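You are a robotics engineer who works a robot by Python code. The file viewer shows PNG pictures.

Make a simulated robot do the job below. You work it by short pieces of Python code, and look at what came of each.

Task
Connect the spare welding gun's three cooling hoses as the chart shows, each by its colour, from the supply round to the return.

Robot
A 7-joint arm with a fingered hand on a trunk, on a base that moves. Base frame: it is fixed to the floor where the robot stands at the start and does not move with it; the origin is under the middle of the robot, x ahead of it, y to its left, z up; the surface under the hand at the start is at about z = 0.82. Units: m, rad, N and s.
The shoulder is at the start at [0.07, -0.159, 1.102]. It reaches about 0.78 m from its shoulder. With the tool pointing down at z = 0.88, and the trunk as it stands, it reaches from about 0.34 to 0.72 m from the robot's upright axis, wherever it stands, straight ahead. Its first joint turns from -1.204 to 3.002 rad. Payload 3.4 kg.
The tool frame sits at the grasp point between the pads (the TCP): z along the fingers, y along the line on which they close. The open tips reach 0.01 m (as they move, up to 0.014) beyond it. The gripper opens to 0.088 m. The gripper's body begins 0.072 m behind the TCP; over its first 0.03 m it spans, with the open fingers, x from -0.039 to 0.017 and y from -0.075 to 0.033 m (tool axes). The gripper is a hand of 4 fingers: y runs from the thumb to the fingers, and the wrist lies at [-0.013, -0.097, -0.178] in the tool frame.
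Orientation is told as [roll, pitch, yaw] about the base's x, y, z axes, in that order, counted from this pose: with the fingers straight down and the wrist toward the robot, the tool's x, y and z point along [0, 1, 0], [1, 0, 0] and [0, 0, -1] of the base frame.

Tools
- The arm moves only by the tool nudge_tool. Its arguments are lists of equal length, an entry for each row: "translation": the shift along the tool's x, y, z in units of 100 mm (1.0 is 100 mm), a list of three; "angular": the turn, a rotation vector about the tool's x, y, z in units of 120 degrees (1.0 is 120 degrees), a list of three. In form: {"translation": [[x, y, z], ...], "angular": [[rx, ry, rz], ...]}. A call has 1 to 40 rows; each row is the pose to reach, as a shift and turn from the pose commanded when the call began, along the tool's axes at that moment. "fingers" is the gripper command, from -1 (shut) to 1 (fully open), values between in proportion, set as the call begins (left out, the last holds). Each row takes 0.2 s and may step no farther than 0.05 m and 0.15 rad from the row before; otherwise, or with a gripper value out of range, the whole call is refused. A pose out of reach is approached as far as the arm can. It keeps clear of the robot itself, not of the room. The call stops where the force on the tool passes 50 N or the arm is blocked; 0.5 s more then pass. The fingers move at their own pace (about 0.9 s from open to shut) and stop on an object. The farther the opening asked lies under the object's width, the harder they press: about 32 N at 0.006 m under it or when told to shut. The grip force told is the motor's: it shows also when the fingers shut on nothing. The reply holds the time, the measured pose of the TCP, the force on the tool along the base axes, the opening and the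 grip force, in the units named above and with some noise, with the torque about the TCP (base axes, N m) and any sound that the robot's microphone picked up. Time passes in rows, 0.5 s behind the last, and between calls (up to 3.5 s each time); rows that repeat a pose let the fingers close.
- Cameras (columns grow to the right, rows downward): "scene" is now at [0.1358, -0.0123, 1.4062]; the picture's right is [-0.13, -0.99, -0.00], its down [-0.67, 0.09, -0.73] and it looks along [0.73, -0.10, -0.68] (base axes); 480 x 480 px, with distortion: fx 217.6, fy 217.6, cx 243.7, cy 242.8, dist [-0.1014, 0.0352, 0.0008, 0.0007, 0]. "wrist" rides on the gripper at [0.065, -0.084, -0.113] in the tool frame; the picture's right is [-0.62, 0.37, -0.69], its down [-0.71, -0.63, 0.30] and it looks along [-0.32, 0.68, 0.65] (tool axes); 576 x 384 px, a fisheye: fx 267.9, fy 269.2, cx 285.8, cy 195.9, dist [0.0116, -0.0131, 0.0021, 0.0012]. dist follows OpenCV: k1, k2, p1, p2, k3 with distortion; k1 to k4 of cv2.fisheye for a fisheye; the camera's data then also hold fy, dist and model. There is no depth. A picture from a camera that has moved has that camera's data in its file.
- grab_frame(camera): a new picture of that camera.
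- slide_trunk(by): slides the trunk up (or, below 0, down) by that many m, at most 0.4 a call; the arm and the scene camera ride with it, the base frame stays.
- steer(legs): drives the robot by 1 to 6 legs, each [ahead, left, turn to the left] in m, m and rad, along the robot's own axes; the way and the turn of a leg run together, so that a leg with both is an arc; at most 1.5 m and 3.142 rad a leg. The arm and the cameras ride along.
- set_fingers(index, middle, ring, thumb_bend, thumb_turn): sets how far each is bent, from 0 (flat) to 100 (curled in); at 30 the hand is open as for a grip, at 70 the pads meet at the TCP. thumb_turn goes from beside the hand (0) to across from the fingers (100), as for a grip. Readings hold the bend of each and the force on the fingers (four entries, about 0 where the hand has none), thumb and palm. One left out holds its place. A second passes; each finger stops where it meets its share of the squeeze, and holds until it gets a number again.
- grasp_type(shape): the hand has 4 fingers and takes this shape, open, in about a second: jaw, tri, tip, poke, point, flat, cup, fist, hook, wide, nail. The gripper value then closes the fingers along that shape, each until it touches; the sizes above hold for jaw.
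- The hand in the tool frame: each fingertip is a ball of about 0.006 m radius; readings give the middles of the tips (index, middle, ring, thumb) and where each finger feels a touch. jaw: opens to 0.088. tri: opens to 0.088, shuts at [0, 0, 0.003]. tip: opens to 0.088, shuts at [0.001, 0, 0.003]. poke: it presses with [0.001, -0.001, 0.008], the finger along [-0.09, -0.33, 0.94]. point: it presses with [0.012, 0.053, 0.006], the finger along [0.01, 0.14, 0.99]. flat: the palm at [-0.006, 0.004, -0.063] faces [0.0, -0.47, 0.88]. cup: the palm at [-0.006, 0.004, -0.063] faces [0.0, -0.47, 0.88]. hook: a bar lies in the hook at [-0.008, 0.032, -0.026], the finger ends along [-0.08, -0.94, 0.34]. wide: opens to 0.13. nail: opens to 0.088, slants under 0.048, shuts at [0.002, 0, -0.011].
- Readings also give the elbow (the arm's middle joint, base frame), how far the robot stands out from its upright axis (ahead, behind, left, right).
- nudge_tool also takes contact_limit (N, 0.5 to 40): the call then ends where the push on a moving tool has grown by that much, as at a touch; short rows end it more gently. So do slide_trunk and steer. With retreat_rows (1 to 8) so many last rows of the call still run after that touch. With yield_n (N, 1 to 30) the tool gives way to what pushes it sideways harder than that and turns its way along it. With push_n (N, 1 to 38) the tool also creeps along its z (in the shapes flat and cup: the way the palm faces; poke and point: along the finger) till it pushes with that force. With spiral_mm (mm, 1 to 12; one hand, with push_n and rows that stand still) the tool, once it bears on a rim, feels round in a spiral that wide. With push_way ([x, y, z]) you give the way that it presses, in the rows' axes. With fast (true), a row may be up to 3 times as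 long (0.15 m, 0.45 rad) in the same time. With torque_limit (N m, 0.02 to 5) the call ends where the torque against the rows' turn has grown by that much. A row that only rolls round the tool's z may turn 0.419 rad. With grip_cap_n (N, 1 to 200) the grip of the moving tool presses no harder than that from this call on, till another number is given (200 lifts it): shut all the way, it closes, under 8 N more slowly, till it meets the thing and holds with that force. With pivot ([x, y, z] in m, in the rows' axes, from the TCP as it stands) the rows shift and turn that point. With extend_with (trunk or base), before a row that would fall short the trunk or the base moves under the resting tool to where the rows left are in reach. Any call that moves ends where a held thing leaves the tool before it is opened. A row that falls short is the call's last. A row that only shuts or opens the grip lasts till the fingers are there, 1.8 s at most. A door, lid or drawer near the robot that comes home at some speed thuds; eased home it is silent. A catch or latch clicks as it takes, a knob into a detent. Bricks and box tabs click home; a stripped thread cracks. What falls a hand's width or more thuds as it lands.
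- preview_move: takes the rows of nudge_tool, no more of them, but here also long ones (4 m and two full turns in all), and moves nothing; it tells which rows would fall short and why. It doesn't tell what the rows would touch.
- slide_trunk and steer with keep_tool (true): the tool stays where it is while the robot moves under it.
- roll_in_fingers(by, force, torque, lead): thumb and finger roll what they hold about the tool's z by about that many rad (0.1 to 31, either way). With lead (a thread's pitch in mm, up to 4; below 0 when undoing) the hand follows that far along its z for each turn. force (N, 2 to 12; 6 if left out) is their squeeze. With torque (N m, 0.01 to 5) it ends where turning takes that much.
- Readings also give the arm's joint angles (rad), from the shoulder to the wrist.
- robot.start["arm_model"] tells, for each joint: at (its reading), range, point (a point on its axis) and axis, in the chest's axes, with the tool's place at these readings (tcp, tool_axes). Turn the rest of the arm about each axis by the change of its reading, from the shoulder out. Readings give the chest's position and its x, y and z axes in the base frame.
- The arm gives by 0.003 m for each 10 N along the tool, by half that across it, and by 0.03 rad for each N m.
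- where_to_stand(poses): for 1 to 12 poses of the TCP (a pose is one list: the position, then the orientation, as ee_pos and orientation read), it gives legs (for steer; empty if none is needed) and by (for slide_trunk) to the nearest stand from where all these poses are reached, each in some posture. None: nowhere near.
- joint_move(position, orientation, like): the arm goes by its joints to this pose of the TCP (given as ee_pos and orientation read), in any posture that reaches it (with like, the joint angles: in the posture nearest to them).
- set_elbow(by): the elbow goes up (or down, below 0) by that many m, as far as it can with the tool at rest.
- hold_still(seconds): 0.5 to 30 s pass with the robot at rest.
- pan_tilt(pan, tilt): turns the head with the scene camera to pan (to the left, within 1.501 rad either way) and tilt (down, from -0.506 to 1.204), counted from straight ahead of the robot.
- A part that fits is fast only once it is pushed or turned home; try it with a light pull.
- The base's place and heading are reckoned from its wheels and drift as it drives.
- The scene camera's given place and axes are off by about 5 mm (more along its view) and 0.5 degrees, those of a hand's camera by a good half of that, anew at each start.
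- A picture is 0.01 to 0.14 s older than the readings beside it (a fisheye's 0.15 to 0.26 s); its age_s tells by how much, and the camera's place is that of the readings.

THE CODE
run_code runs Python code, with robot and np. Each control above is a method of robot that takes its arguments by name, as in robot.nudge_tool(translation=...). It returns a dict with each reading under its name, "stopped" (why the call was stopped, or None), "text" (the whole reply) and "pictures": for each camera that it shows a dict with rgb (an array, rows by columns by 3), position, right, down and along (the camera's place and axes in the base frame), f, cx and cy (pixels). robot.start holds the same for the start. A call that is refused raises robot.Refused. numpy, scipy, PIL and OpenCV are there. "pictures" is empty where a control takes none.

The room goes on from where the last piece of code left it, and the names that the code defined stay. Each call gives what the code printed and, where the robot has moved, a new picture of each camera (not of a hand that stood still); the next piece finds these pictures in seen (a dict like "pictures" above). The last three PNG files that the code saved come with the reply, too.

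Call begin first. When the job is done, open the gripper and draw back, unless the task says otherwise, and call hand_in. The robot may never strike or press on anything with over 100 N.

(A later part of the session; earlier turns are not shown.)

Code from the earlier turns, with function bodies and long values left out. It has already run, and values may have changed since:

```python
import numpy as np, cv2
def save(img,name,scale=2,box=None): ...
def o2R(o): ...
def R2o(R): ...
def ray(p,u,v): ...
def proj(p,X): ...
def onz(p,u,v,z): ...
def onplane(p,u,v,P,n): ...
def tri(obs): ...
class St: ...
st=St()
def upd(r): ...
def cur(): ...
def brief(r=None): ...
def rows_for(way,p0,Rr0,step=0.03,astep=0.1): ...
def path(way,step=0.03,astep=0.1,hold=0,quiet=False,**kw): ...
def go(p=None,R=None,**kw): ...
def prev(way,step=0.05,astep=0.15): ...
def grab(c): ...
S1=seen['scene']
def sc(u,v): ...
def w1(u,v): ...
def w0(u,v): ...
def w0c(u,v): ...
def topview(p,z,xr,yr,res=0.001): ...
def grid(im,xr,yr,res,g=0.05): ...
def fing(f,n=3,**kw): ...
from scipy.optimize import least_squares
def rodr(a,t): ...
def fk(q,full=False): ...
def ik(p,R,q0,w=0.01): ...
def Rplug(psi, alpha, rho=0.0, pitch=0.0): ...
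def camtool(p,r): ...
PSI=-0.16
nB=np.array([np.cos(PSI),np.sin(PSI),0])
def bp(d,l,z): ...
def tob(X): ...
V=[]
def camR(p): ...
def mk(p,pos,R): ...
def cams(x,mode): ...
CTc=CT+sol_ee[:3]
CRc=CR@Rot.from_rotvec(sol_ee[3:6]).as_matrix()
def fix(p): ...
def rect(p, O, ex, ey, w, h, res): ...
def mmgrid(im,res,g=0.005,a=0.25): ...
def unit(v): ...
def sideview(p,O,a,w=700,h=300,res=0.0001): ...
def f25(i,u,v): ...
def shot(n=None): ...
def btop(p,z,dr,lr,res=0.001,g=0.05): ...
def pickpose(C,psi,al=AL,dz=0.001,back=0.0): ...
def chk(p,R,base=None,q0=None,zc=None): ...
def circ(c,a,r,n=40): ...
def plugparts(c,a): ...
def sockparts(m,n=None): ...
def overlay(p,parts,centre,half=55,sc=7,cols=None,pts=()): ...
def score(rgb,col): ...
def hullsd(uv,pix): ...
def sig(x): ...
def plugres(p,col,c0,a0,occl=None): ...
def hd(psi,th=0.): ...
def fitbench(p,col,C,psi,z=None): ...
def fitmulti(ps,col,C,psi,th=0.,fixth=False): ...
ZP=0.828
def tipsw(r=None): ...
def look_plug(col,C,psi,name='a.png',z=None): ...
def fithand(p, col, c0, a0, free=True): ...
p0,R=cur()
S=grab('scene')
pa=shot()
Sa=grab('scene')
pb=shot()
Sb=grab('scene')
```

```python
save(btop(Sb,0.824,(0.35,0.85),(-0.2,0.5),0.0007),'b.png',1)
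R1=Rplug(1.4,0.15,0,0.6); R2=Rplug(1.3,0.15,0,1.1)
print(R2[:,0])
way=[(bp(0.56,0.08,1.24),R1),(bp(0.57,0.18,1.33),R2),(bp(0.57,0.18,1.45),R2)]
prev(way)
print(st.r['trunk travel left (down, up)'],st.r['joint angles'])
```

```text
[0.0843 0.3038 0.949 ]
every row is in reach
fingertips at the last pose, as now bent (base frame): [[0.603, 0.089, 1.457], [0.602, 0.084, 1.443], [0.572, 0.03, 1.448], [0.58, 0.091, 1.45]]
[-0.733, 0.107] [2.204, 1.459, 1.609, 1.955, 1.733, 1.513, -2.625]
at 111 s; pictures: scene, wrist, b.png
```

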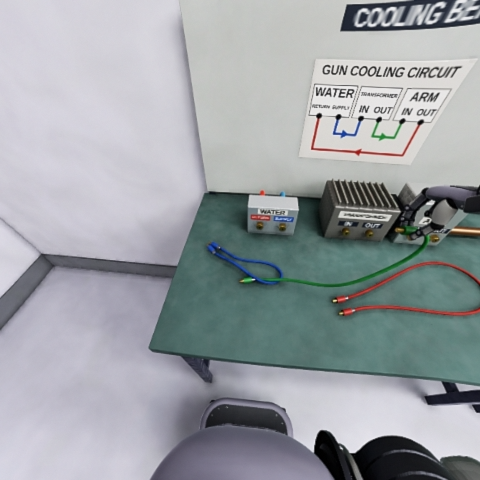

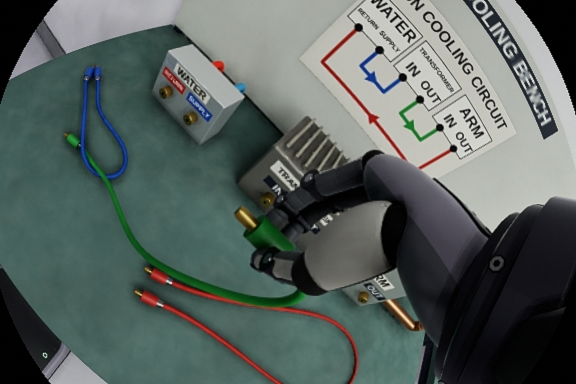

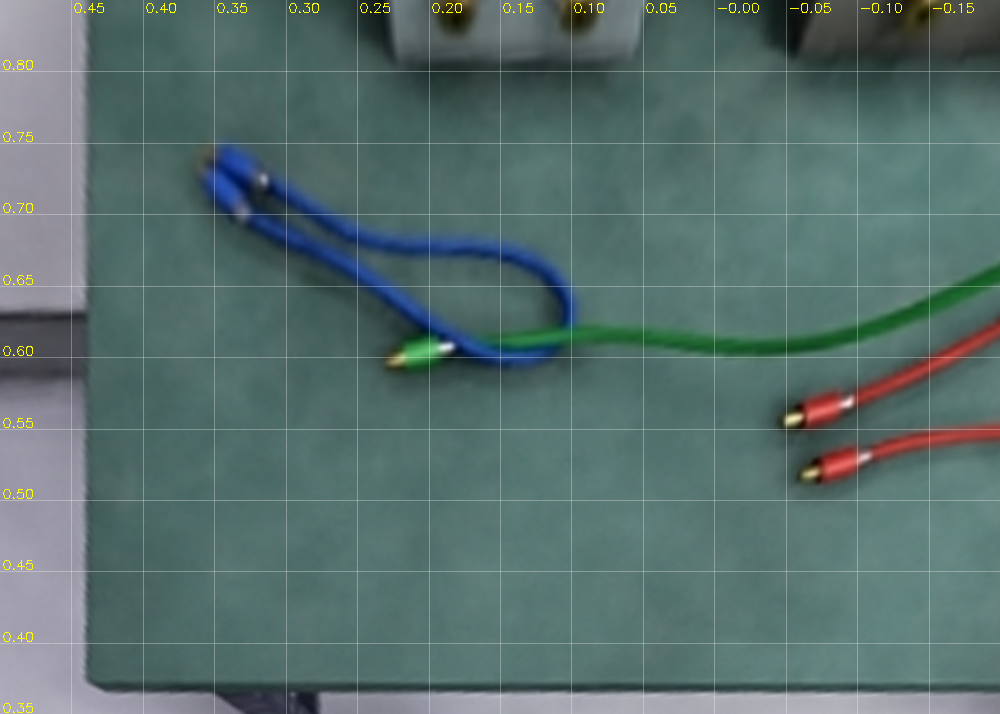

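```python
r=path([(bp(0.58,0.06,1.22),R1),(bp(0.62,0.14,1.29),R2)],step=0.012,astep=0.05)
Sa=grab('scene')
r=go(bp(0.63,0.15,1.35),R2,step=0.005)
Sb=grab('scene')
save(np.hstack([Sa['rgb'][60:360,170:370],Sb['rgb'][60:360,170:370]]),'a.png',3.5)
```

```text
t 117.3 pos [0.6322, 0.0377, 1.2911] ori [1.25, 0.007, -0.269] F [0.9, -0.2, -0.7] T [0.03, 0.02, -0.01] w 0.0107 gf 19.5 stop None
   > touch: [[0.0082, 0.0087, 0.003], [-0.0068, 0.0079, 0.0031], -, [-0.0003, -0.0093, 0.003]]
   > joints allow a turn about the tool's z of: [2.094, -0.873]
t 120.4 pos [0.6478, 0.0486, 1.3488] ori [1.252, 0.0, -0.268] F [0.0, 0.4, 0.0] T [0.03, -0.02, -0.02] w 0.0107 gf 19.5 stop None
   > touch: [[0.0076, 0.0079, 0.0022], [-0.0066, 0.0076, 0.0036], -, [-0.0002, -0.0085, 0.0031]]
   > joints allow a turn about the tool's z of: [1.571, -0.873]
at 120 s; pictures: scene, wrist, a.png
```

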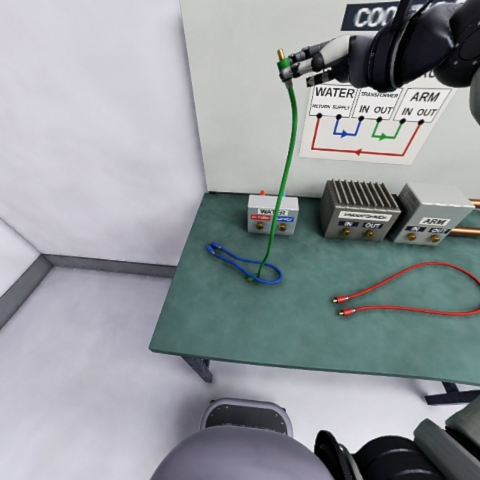

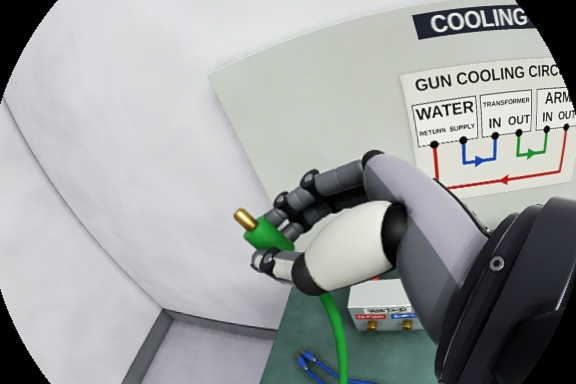

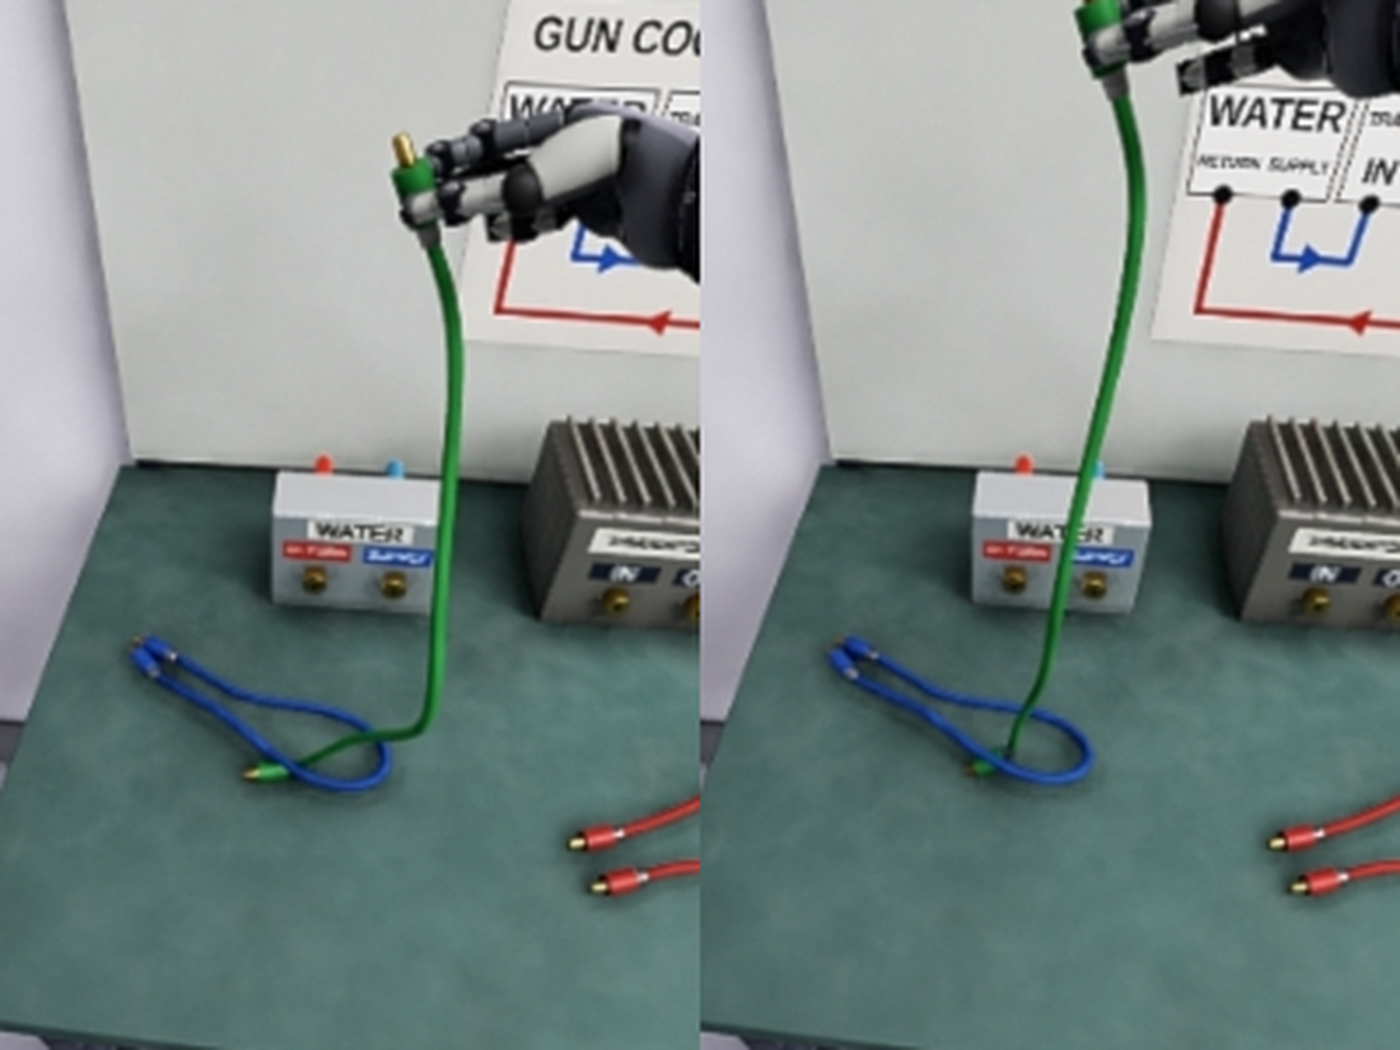

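```python
r=go(bp(0.635,0.15,1.385),R2,step=0.004)
Sa=grab('scene')
r=go(bp(0.635,0.15,1.43),R2,step=0.004)
Sb=grab('scene')
save(np.hstack([Sa['rgb'][160:360,170:370],Sb['rgb'][160:360,170:370]]),'a.png',3.5)
```

```text
t 123.1 pos [0.6498, 0.0469, 1.3856] ori [1.245, -0.001, -0.279] F [0.1, 1.2, -0.5] T [0.01, -0.01, 0.0] w 0.0107 gf 19.8 stop None
   > touch: [[0.0073, 0.0083, 0.0029], [-0.0074, 0.008, 0.0027], -, [-0.0002, -0.0083, 0.0026]]
   > joints allow a turn about the tool's z of: [1.222, -1.047]
t 126.0 pos [0.6516, 0.0482, 1.4294] ori [1.255, 0.003, -0.268] F [0.2, -0.8, -0.4] T [0.03, -0.01, -0.03] w 0.0096 gf 20.3 stop None
   > touch: [[0.0081, 0.0087, 0.0035], [-0.0071, 0.0084, 0.0028], -, [0.0008, -0.0091, 0.003]]
   > joints allow a turn about the tool's z of: [0.873, -1.047]
at 126 s; pictures: scene, wrist, a.png
```

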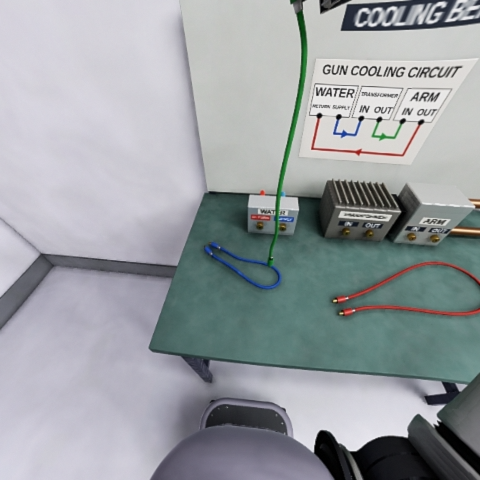

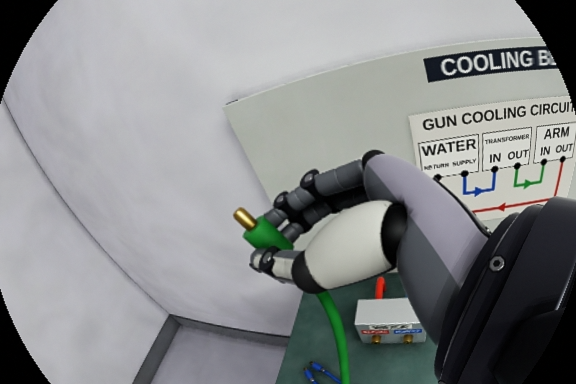

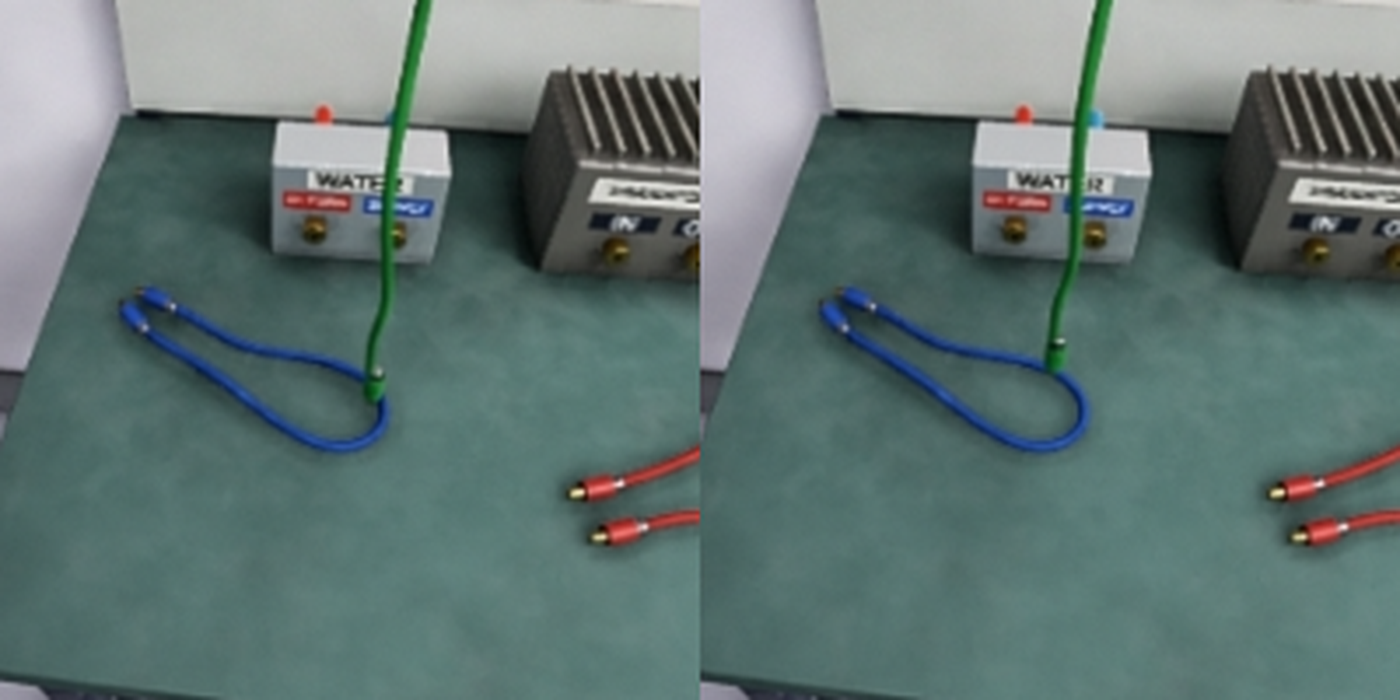

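```python
R2b=Rplug(1.4,0.15,0,1.1)
way=[(bp(0.47,0.31,1.42),R2b),(bp(0.46,0.31,1.375),R2b),(bp(0.45,0.10,1.20),R2b),(bp(0.50,0.06,1.11),Rplug(1.4,.15,0,.9)),(bp(0.53,0.15,1.01),Rplug(1.4,.15,0,.6)),(bp(0.53,0.26,0.91),Rplug(1.4,.15,0,.3)),(bp(0.53,0.32,0.84),Rplug(1.4,.15))]
prev(way)
```

```text
every row is in reach
fingertips at the last pose, as now bent (base frame): [[0.588, 0.234, 0.838], [0.586, 0.219, 0.835], [0.568, 0.2, 0.891], [0.564, 0.23, 0.836]]
at 130 s; pictures: scene, wrist
```

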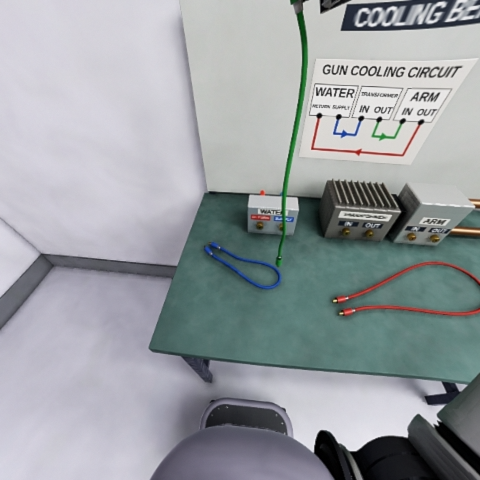

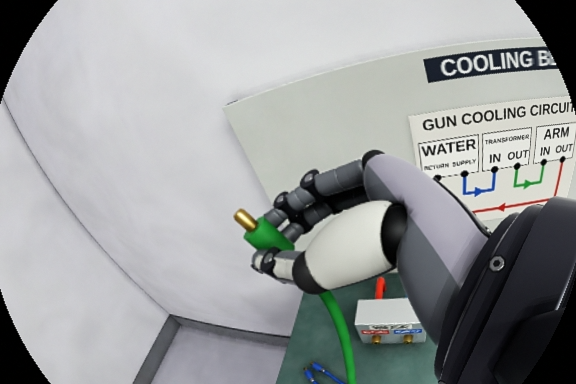

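```python
r=go(bp(0.47,0.30,1.42),R2b,step=0.007)
r=upd(robot.hold_still(seconds=3))
Sa=grab('scene')
r=path([(bp(0.47,0.30,1.375),R2b),(bp(0.465,0.24,1.33),R2b)],step=0.006)
Sb=grab('scene')
save(np.hstack([Sa['rgb'][160:400,140:340],Sb['rgb'][160:400,140:340]]),'a.png',3.5)
```

```text
t 137.0 pos [0.5106, 0.2191, 1.4211] ori [1.248, -0.003, -0.17] F [-0.7, 0.1, -0.5] T [-0.01, -0.01, -0.01] w 0.0092 gf 20.0 stop None
   > touch: [[0.0087, 0.0071, 0.0027], [-0.008, 0.0068, 0.0031], -, [-0.0004, -0.009, 0.0034]]
   > joints allow a turn about the tool's z of: [1.92, -1.047]
t 144.6 pos [0.496, 0.1633, 1.33] ori [1.248, -0.005, -0.17] F [0.2, -0.9, -0.1] T [0.02, 0.01, -0.03] w 0.0094 gf 19.6 stop None
   > touch: [[0.0077, 0.0088, 0.003], [-0.0085, 0.0077, 0.0042], -, [-0.0002, -0.0094, 0.0023]]
   > joints allow a turn about the tool's z of: [5.236, -4.538]
at 145 s; pictures: scene, wrist, a.png
```

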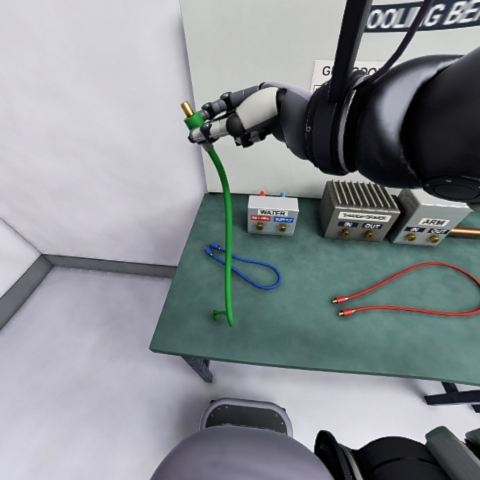

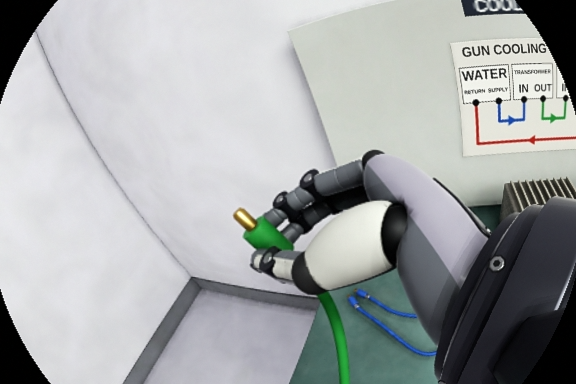

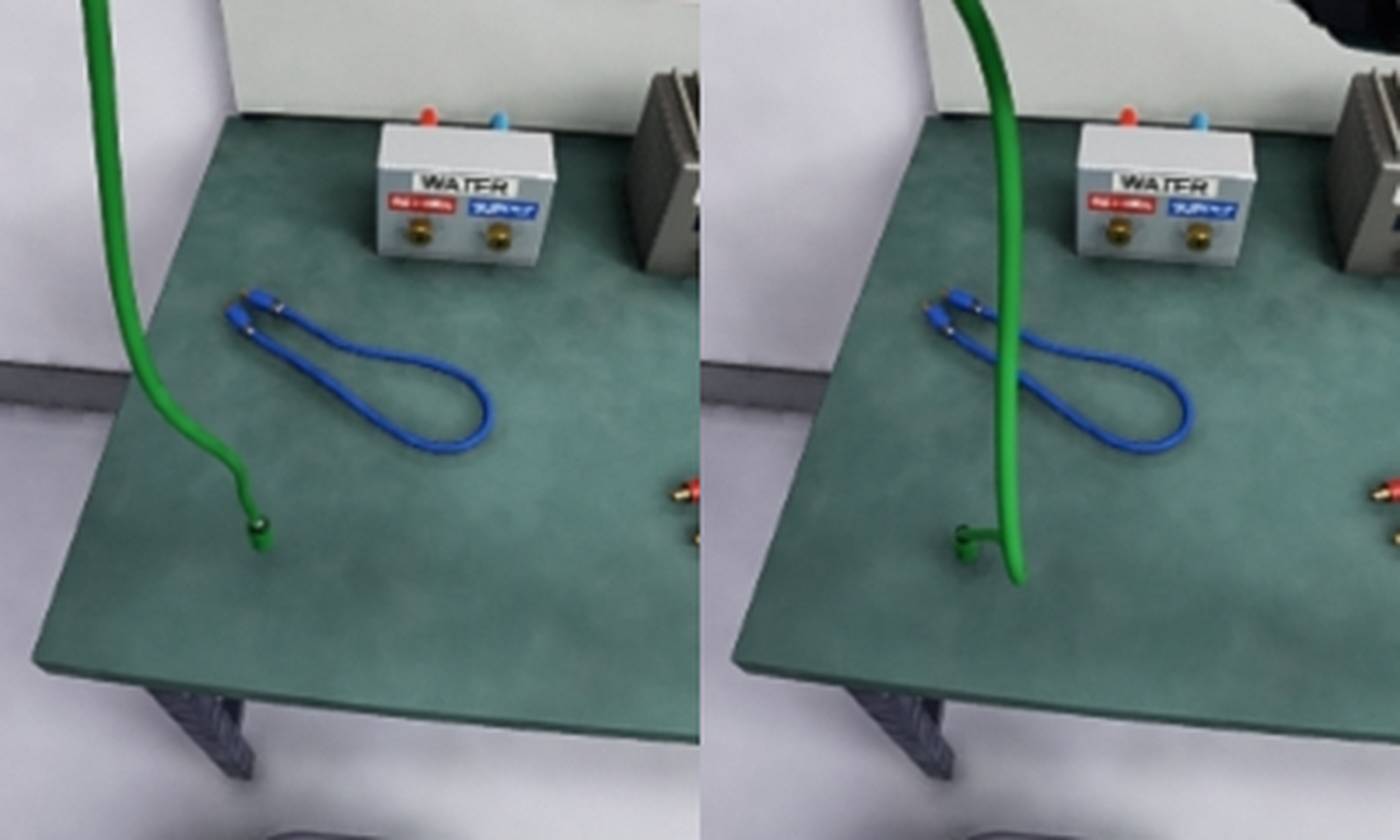

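```python
r=path([(bp(0.47,0.08,1.25),R2b),(bp(0.48,0.04,1.18),Rplug(1.4,.15,0,1.0))],step=0.008)
Sa=grab('scene'); pa=shot()
save(Sa['rgb'][160:400,140:400],'a.png',3.5)
```

```text
t 152.1 pos [0.4802, -0.0374, 1.1777] ori [1.153, 0.003, -0.169] F [0.6, 0.7, -0.8] T [-0.03, 0.01, -0.03] w 0.0097 gf 19.8 stop None
   > touch: [[0.0072, 0.0078, 0.003], [-0.0076, 0.0083, 0.0031], -, [-0.0001, -0.0083, 0.0034]]
   > joints allow a turn about the tool's z of: [3.316, -0.524]
at 153 s; pictures: scene, wrist, a.png
```

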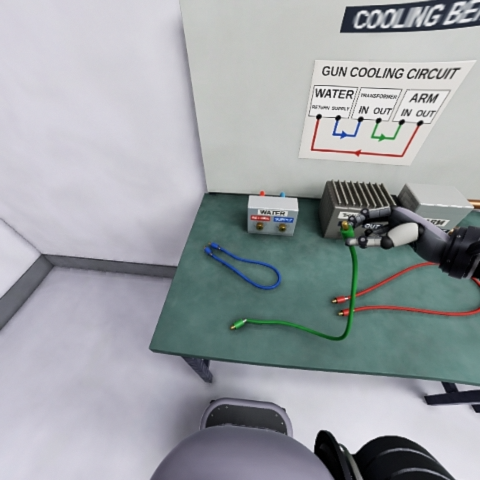

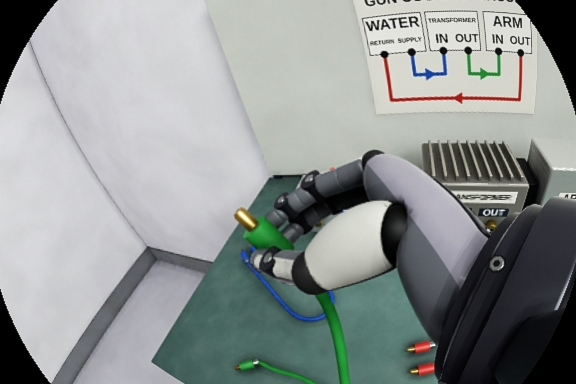

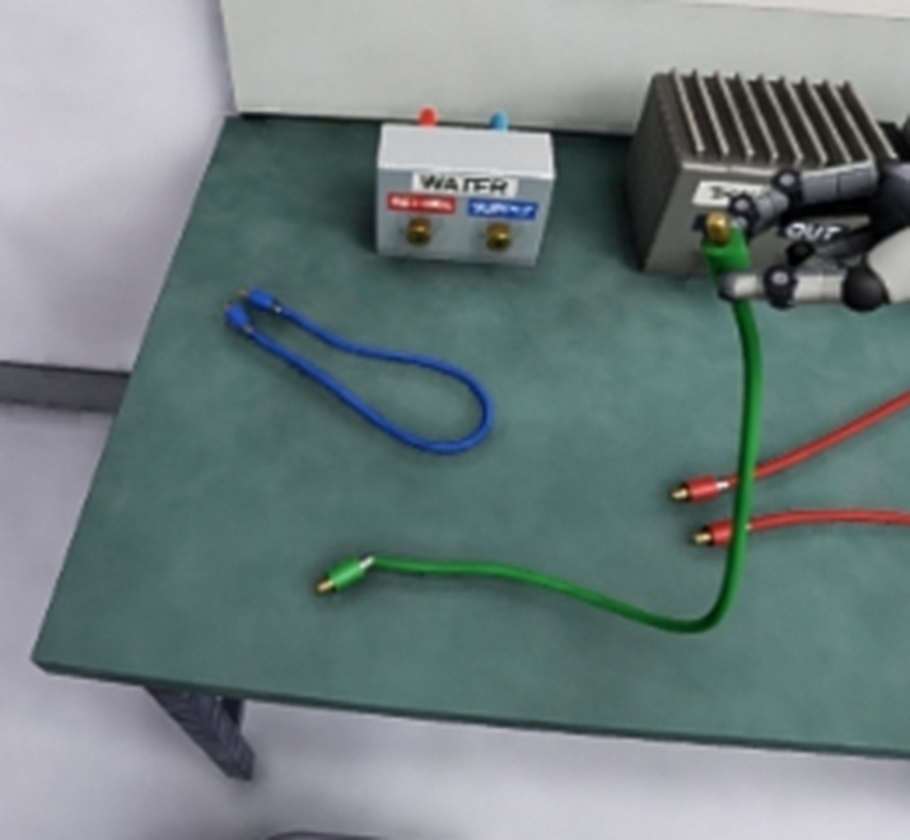

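```python
r=path([(bp(0.52,0.06,1.09),Rplug(1.3,.15,0,.9)),(bp(0.53,0.15,1.00),Rplug(1.3,.15,0,.6)),(bp(0.53,0.25,0.91),Rplug(1.3,.15,0,.3)),(bp(0.53,0.30,0.85),Rplug(1.3,.15))],step=0.013)
r=go(bp(0.53,0.30,0.825),Rplug(1.3,.15),step=0.002,contact_limit=3)
pa=shot()
```

```text
t 160.5 pos [0.5719, 0.2114, 0.8495] ori [0.147, -0.002, -0.274] F [-0.5, -0.4, -0.2] T [-0.01, -0.02, 0.01] w 0.0099 gf 20.1 stop None
   > touch: [[0.0064, 0.0077, 0.0033], [-0.009, 0.0076, 0.0025], -, [-0.0022, -0.0084, 0.003]]
   > joints allow a turn about the tool's z of: [4.712, -3.316]
t 161.9 pos [0.5713, 0.2127, 0.8465] ori [0.147, -0.002, -0.274] F [-1.0, -0.3, 0.0] T [0.0, 0.0, -0.02] w 0.0095 gf 19.6 stop stopped in row 4: the force on the tool changed by as much as was asked; the commanded pose now lies on the row's line, as far along as the tool got
   > touch: [[0.007, 0.0078, 0.0028], [-0.0087, 0.0082, 0.003], -, [-0.0024, -0.0093, 0.0035]]
   > joints allow a turn about the tool's z of: [4.712, -3.316]
   > stopped in row 4: the force on the tool changed by as much as was asked; the commanded pose now lies on the row's line, as far along as the tool got
at 162 s; pictures: scene, wrist
```

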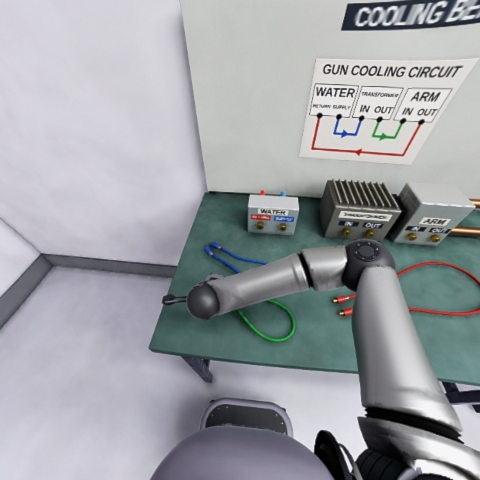

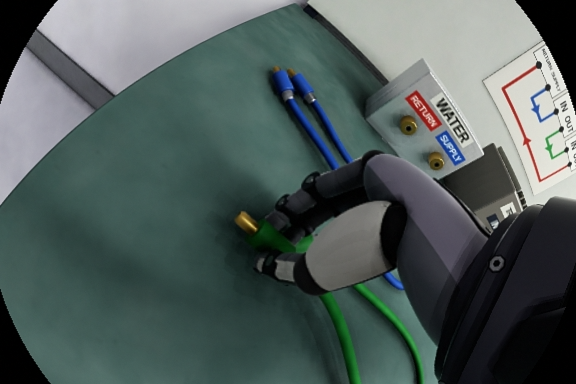

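```python
r=go(bp(0.53,0.30,0.833),Rplug(1.3,.15),step=0.003,contact_limit=6)
r=fing(-0.2,4); brief()
p0,R=cur(); go(p0+[0,0,0.05],R,step=0.012)
go(bp(0.60,0.26,0.95),Rplug(0.9,0.3,0.1)); pa=shot()
save(btop(pa,0.826,(0.35,0.85),(-0.05,0.45),0.0005),'a.png',1)
```

```text
t 163.7 pos [0.5709, 0.2128, 0.8459] ori [0.147, -0.003, -0.272] F [-0.1, 0.8, 1.2] T [0.0, -0.04, 0.01] w 0.0099 gf 19.8 stop stopped in row 4: the force on the tool changed by as much as was asked; the commanded pose now lies on the row's line, as far along as the tool got
   > touch: [[0.0062, 0.0073, 0.003], [-0.0082, 0.0093, 0.0027], -, [-0.0014, -0.0085, 0.0032]]
   > joints allow a turn about the tool's z of: [5.236, -3.316]
   > stopped in row 4: the force on the tool changed by as much as was asked; the commanded pose now lies on the row's line, as far along as the tool got
t 165.9 pos [0.5712, 0.2128, 0.8454] ori [0.147, -0.002, -0.274] F [0.2, -0.3, -0.6] T [0.03, 0.0, 0.0] w 0.0369 gf 0.0 stop None
   > mean force: [0.02, 0.24, 0.51]
   > joints allow a turn about the tool's z of: [5.236, -3.316]
t 167.6 pos [0.572, 0.2111, 0.8959] ori [0.147, -0.002, -0.274] F [0.0, 0.0, -0.9] T [-0.01, -0.03, 0.0] w 0.0369 gf 0.1 stop None
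   > joints allow a turn about the tool's z of: [4.712, -1.222]
t 169.2 pos [0.6346, 0.1598, 0.9498] ori [0.299, 0.104, -0.662] F [-0.1, 0.1, -0.6] T [0.01, 0.01, 0.01] w 0.0369 gf 0.2 stop None
   > joints allow a turn about the tool's z of: [4.538, -1.396]
at 170 s; pictures: scene, wrist, a.png
```

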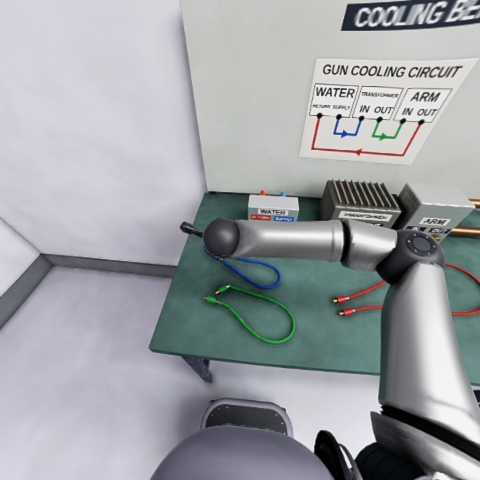

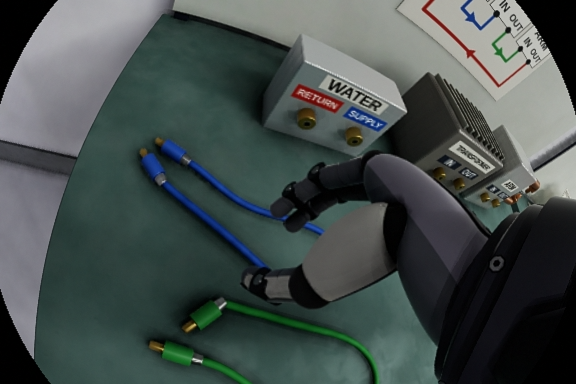

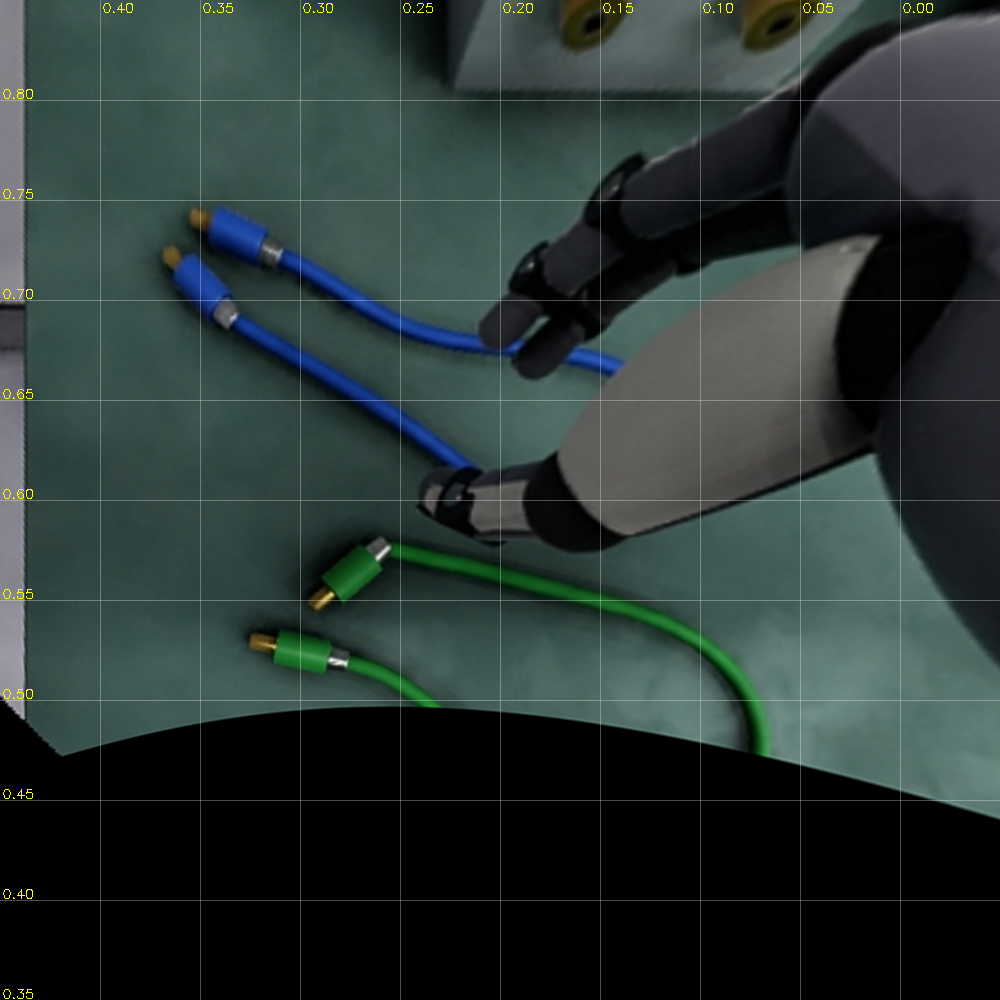

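```python
for k,uv in dict(armTL=(950,119),armTR=(1128,121),trTL=(663,148),trTR=(896,151),fin=(680,135),watTL=(365,170),armBL=(908,270)).items():
    _,u,v=sc(*uv); print(k,tob(onplane(S1,u,v,bp(0.812,0,0),nB)))
for k,uv in dict(armTL=(987,33),armTR=(1062,45),trTL=(772,85),fin=(783,50)).items():
    p,u,v=f25(3,*uv); print(k,tob(onplane(p,u,v,bp(0.812,0,0),nB)))
S=seen['scene']; p0,R=cur()
cam=p0+R@CTc
im=overlay(S,[circ(cam,unit(cam-S['position']),0.02)],cam,half=45,sc=10,pts=[cam,cam+0.02*R@CRc[:,2]])
save(im,'a.png',1)
Se=Sb
print(tob(onz(S1,479,262,0.82)),tob(onz(S1,440,210,0.82)))
```

```text
armTL [ 0.812  -0.3101  1.0011]
armTR [ 0.812  -0.4756  1.0048]
trTL [ 0.812  -0.0538  0.9637]
trTR [ 0.812  -0.2691  0.9656]
fin [ 0.812  -0.0683  0.978 ]
watTL [0.812  0.2269 0.9356]
armBL [ 0.812  -0.3171  0.8206]
armTL [ 0.812  -0.272   0.9966]
armTR [ 0.812  -0.4563  1.0009]
trTL [ 0.812  -0.0557  0.9638]
fin [ 0.812  -0.06    0.9786]
[ 0.6832 -0.8874  0.82  ] [ 1.0424 -0.9737  0.82  ]
at 170 s; pictures: a.png
```

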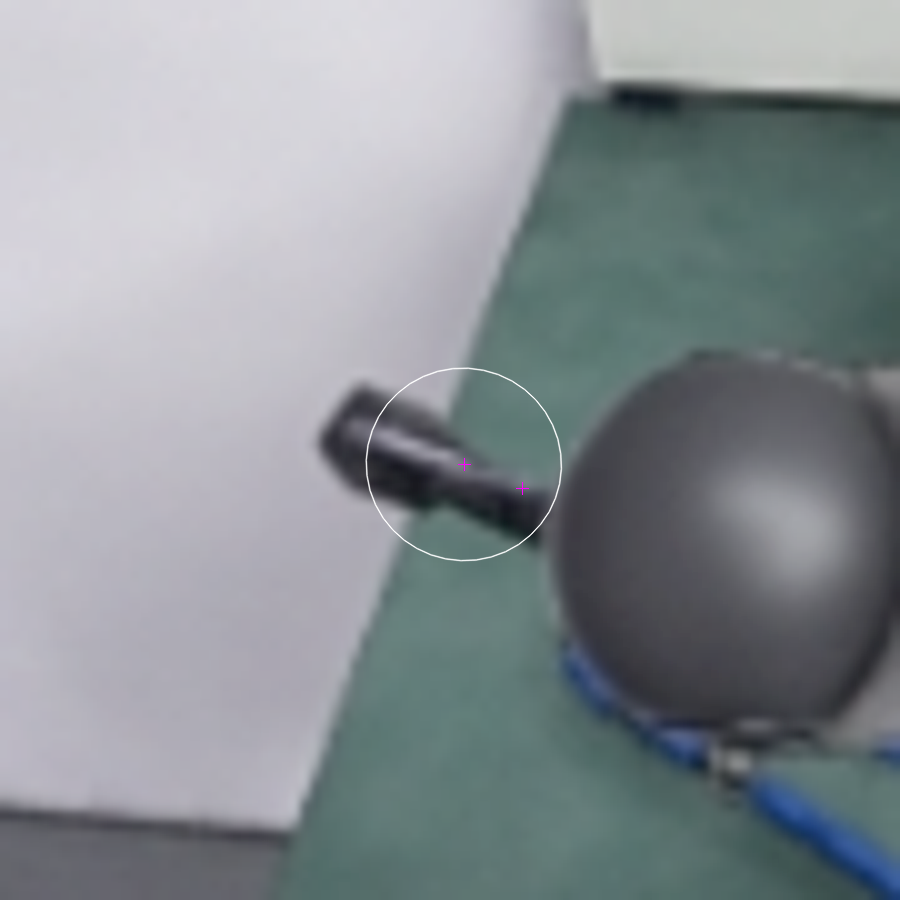

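```python
AL=0.3
C=bp(0.735,0.331,ZP); psi=1.1+PSI
p,R=pickpose(C,psi,AL,back=0.005)
prev([(p+[0,0,0.05]-0.02*R[:,1],R),(p,R)])
go(p+[0,0,0.05]-0.02*R[:,1],R,fingers=-0.35)
C1,psi1=look_plug('b',C,psi)
```

```text
every row is in reach
fingertips at the last pose, as now bent (base frame): [[0.798, 0.199, 0.83], [0.79, 0.187, 0.825], [0.75, 0.183, 0.869], [0.755, 0.222, 0.829]]
t 171.5 pos [0.7587, 0.2173, 0.8806] ori [0.296, 0.006, -0.636] F [-0.4, -0.2, 1.0] T [-0.05, 0.01, 0.0] w 0.0282 gf 0.0 stop None
   > joints allow a turn about the tool's z of: [0.524, -1.222]
fit [0.7753 0.2074 0.828 ] 0.994 moved mm 3.8 rms 0.1
at 172 s; pictures: scene, wrist, a.png
```

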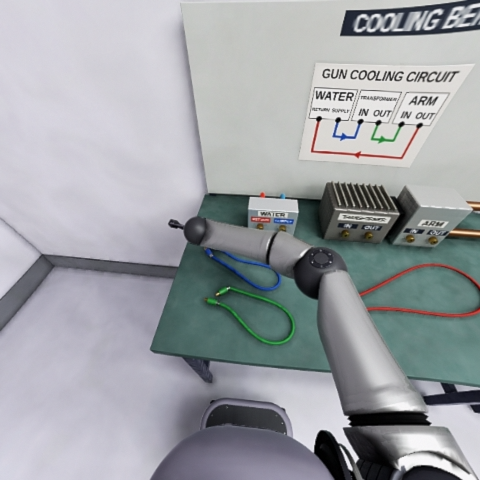

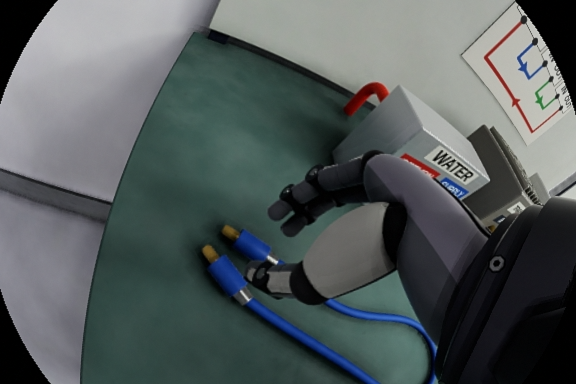

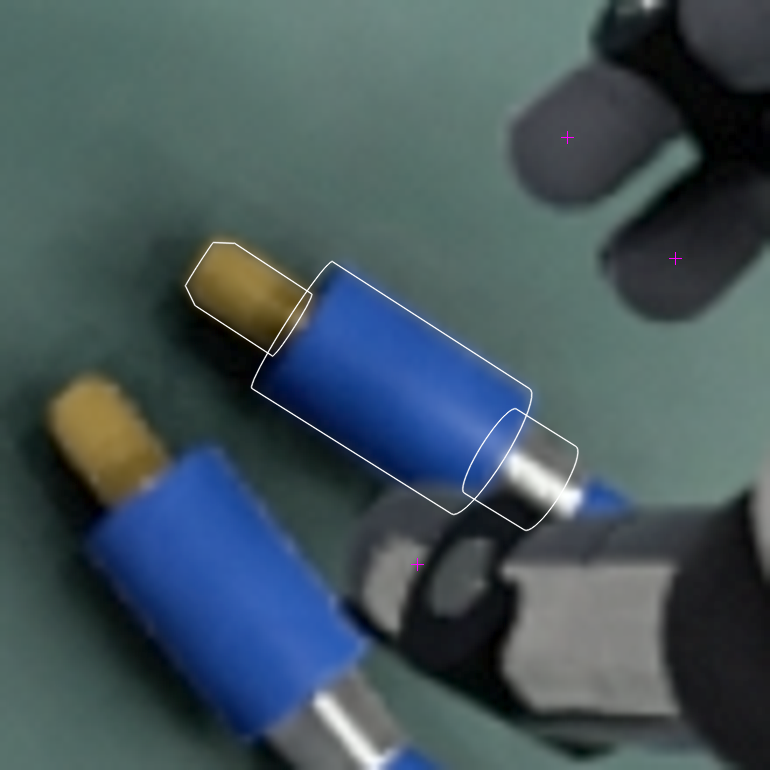

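```python
Cb1,psib1,e=fitbench(fix(V[-1]),'b',bp(0.709,0.351,ZP),0.72+PSI); print(Cb1,psib1,e)
fing(-0.52,3); print(st.r['gripper_width'],st.r['fingertips'])
p,R=pickpose(C1,psi1,AL,back=0.004)
go(p+[0,0,0.018],R,step=0.015)
C2,psi2=look_plug('b',C1,psi1)
p0,R=cur(); print('B2',R.T@(C2-p0),'B1',R.T@(Cb1-p0))
```

```text
[0.7528 0.2289 0.828 ] 0.6216172028902881 0.11926338060401839
0.0208 [[0.0064, 0.0157, 0.0031], [-0.0082, 0.0162, 0.0024], [-0.0221, -0.0068, -0.0458], [0.0003, -0.0168, 0.0015]]
t 174.1 pos [0.7746, 0.2046, 0.8511] ori [0.302, -0.001, -0.58] F [0.6, 0.4, 0.6] T [0.0, 0.0, 0.01] w 0.0218 gf 0.0 stop None
   > joints allow a turn about the tool's z of: [0.524, -1.047]
fit [0.7769 0.2071 0.828 ] 1.021 moved mm 1.7 rms 0.22
B2 [-0.0035  0.0006  0.0228] B1 [ 0.0013 -0.0315  0.0242]
at 175 s; pictures: scene, wrist, a.png
```

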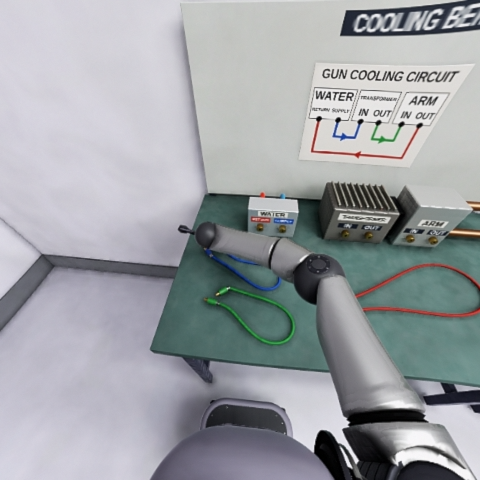

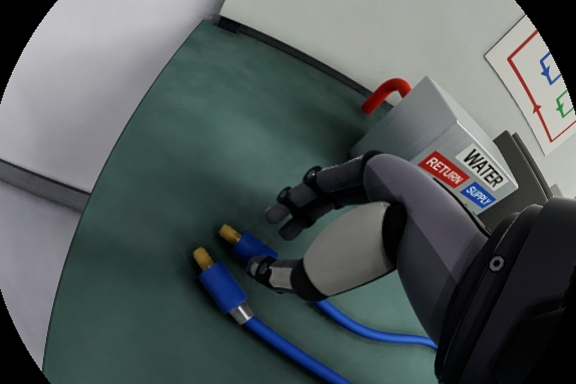

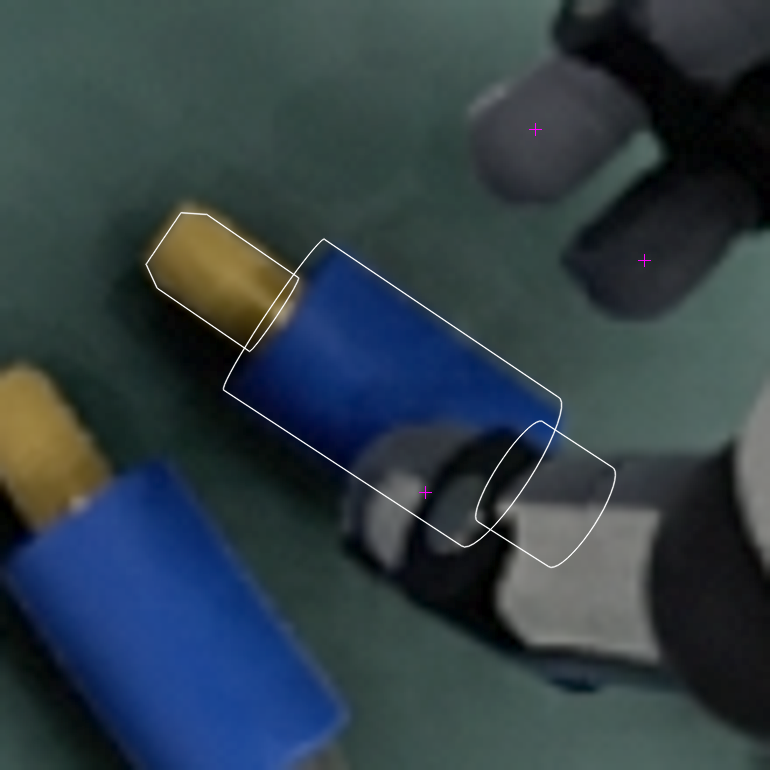

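```python
def thumbmask(p):
    Rt=o2R(p['ori']); T=p['tips'][3]; pts=[]
    for c,rad in [(T+[0,-0.001,0],0.0085),(T+[0,-0.008,-0.008],0.0105),(T+[0,-0.02,-0.028],0.011)]:
        X=p['ee']+Rt@c; pts.append(circ(X,unit(X-p['position']),rad))
    H=cv2.convexHull(proj(p,np.vstack(pts)).astype(np.float32))
    m=np.zeros(p['rgb'].shape[:2],np.uint8); cv2.fillConvexPoly(m,np.round(H).astype(np.int32),1)
    cv2.fillConvexPoly(m,np.array([[300,262],[318,236],[350,210],[390,200],[400,270],[320,306],[295,300]]),1)
    return m>0
def fitbench(p,col,C,psi,z=None):
    z=z or ZP; x=np.array([C[0],C[1],psi]); occ=thumbmask(p) if 'tips' in p else None
    for it in range(4):
        f=plugres(p,col,np.r_[x[:2],z],hd(x[2]),occ); x0=x.copy()
        o=least_squares(lambda x:f(np.r_[x[:2],z],hd(x[2])),x,x_scale=[.001,.001,.05],bounds=(x0-[.003,.003,.15],x0+[.003,.003,.15]),max_nfev=25); x=o.x
    return np.r_[x[:2],z],x[2],o.fun.std()
C2,psi2,e=fitbench(fix(V[-1]),'b',C2,psi2); print(C2,psi2,e)
p,R=pickpose(C2,psi2,AL,back=0.003); p=p+0.001*R[:,1]
r=path([(p+[0,0,0.016],R),(p+[0,0,-0.003],R)],step=0.002,contact_limit=4); print(tipsw(),r['finger forces'])
C3,psi3=look_plug('b',C2,psi2)
p0,R=cur(); print('B2',R.T@(C3-p0))
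```

```text
[0.7765 0.2071 0.828 ] 0.9957070672714062 0.10419060703802184
t 177.7 pos [0.7747, 0.2047, 0.8323] ori [0.301, -0.001, -0.57] F [0.7, 0.5, 2.0] T [-0.02, -0.02, 0.01] w 0.0219 gf 0.1 stop stopped in row 12: the force on the tool changed by as much as was asked; the commanded pose now lies on the row's line, as far along as the tool got
   > touch: [-, [-0.0109, 0.0137, 0.0093], -, -]
   > joints allow a turn about the tool's z of: [0.349, -1.047]
   > stopped in row 12: the force on the tool changed by as much as was asked; the commanded pose now lies on the row's line, as far along as the tool got
[[0.7936 0.202  0.832 ]
 [0.7853 0.1912 0.8273]
 [0.7502 0.1792 0.8695]
 [0.761  0.2144 0.8309]] [0.0, 1.6, 0.0, 0.0, 0.1, 0.0]
fit [0.7765 0.2076 0.828 ] 1.021 moved mm 0.5 rms 0.12
B2 [0.0021 0.0001 0.0056]
at 178 s; pictures: scene, wrist, a.png
```

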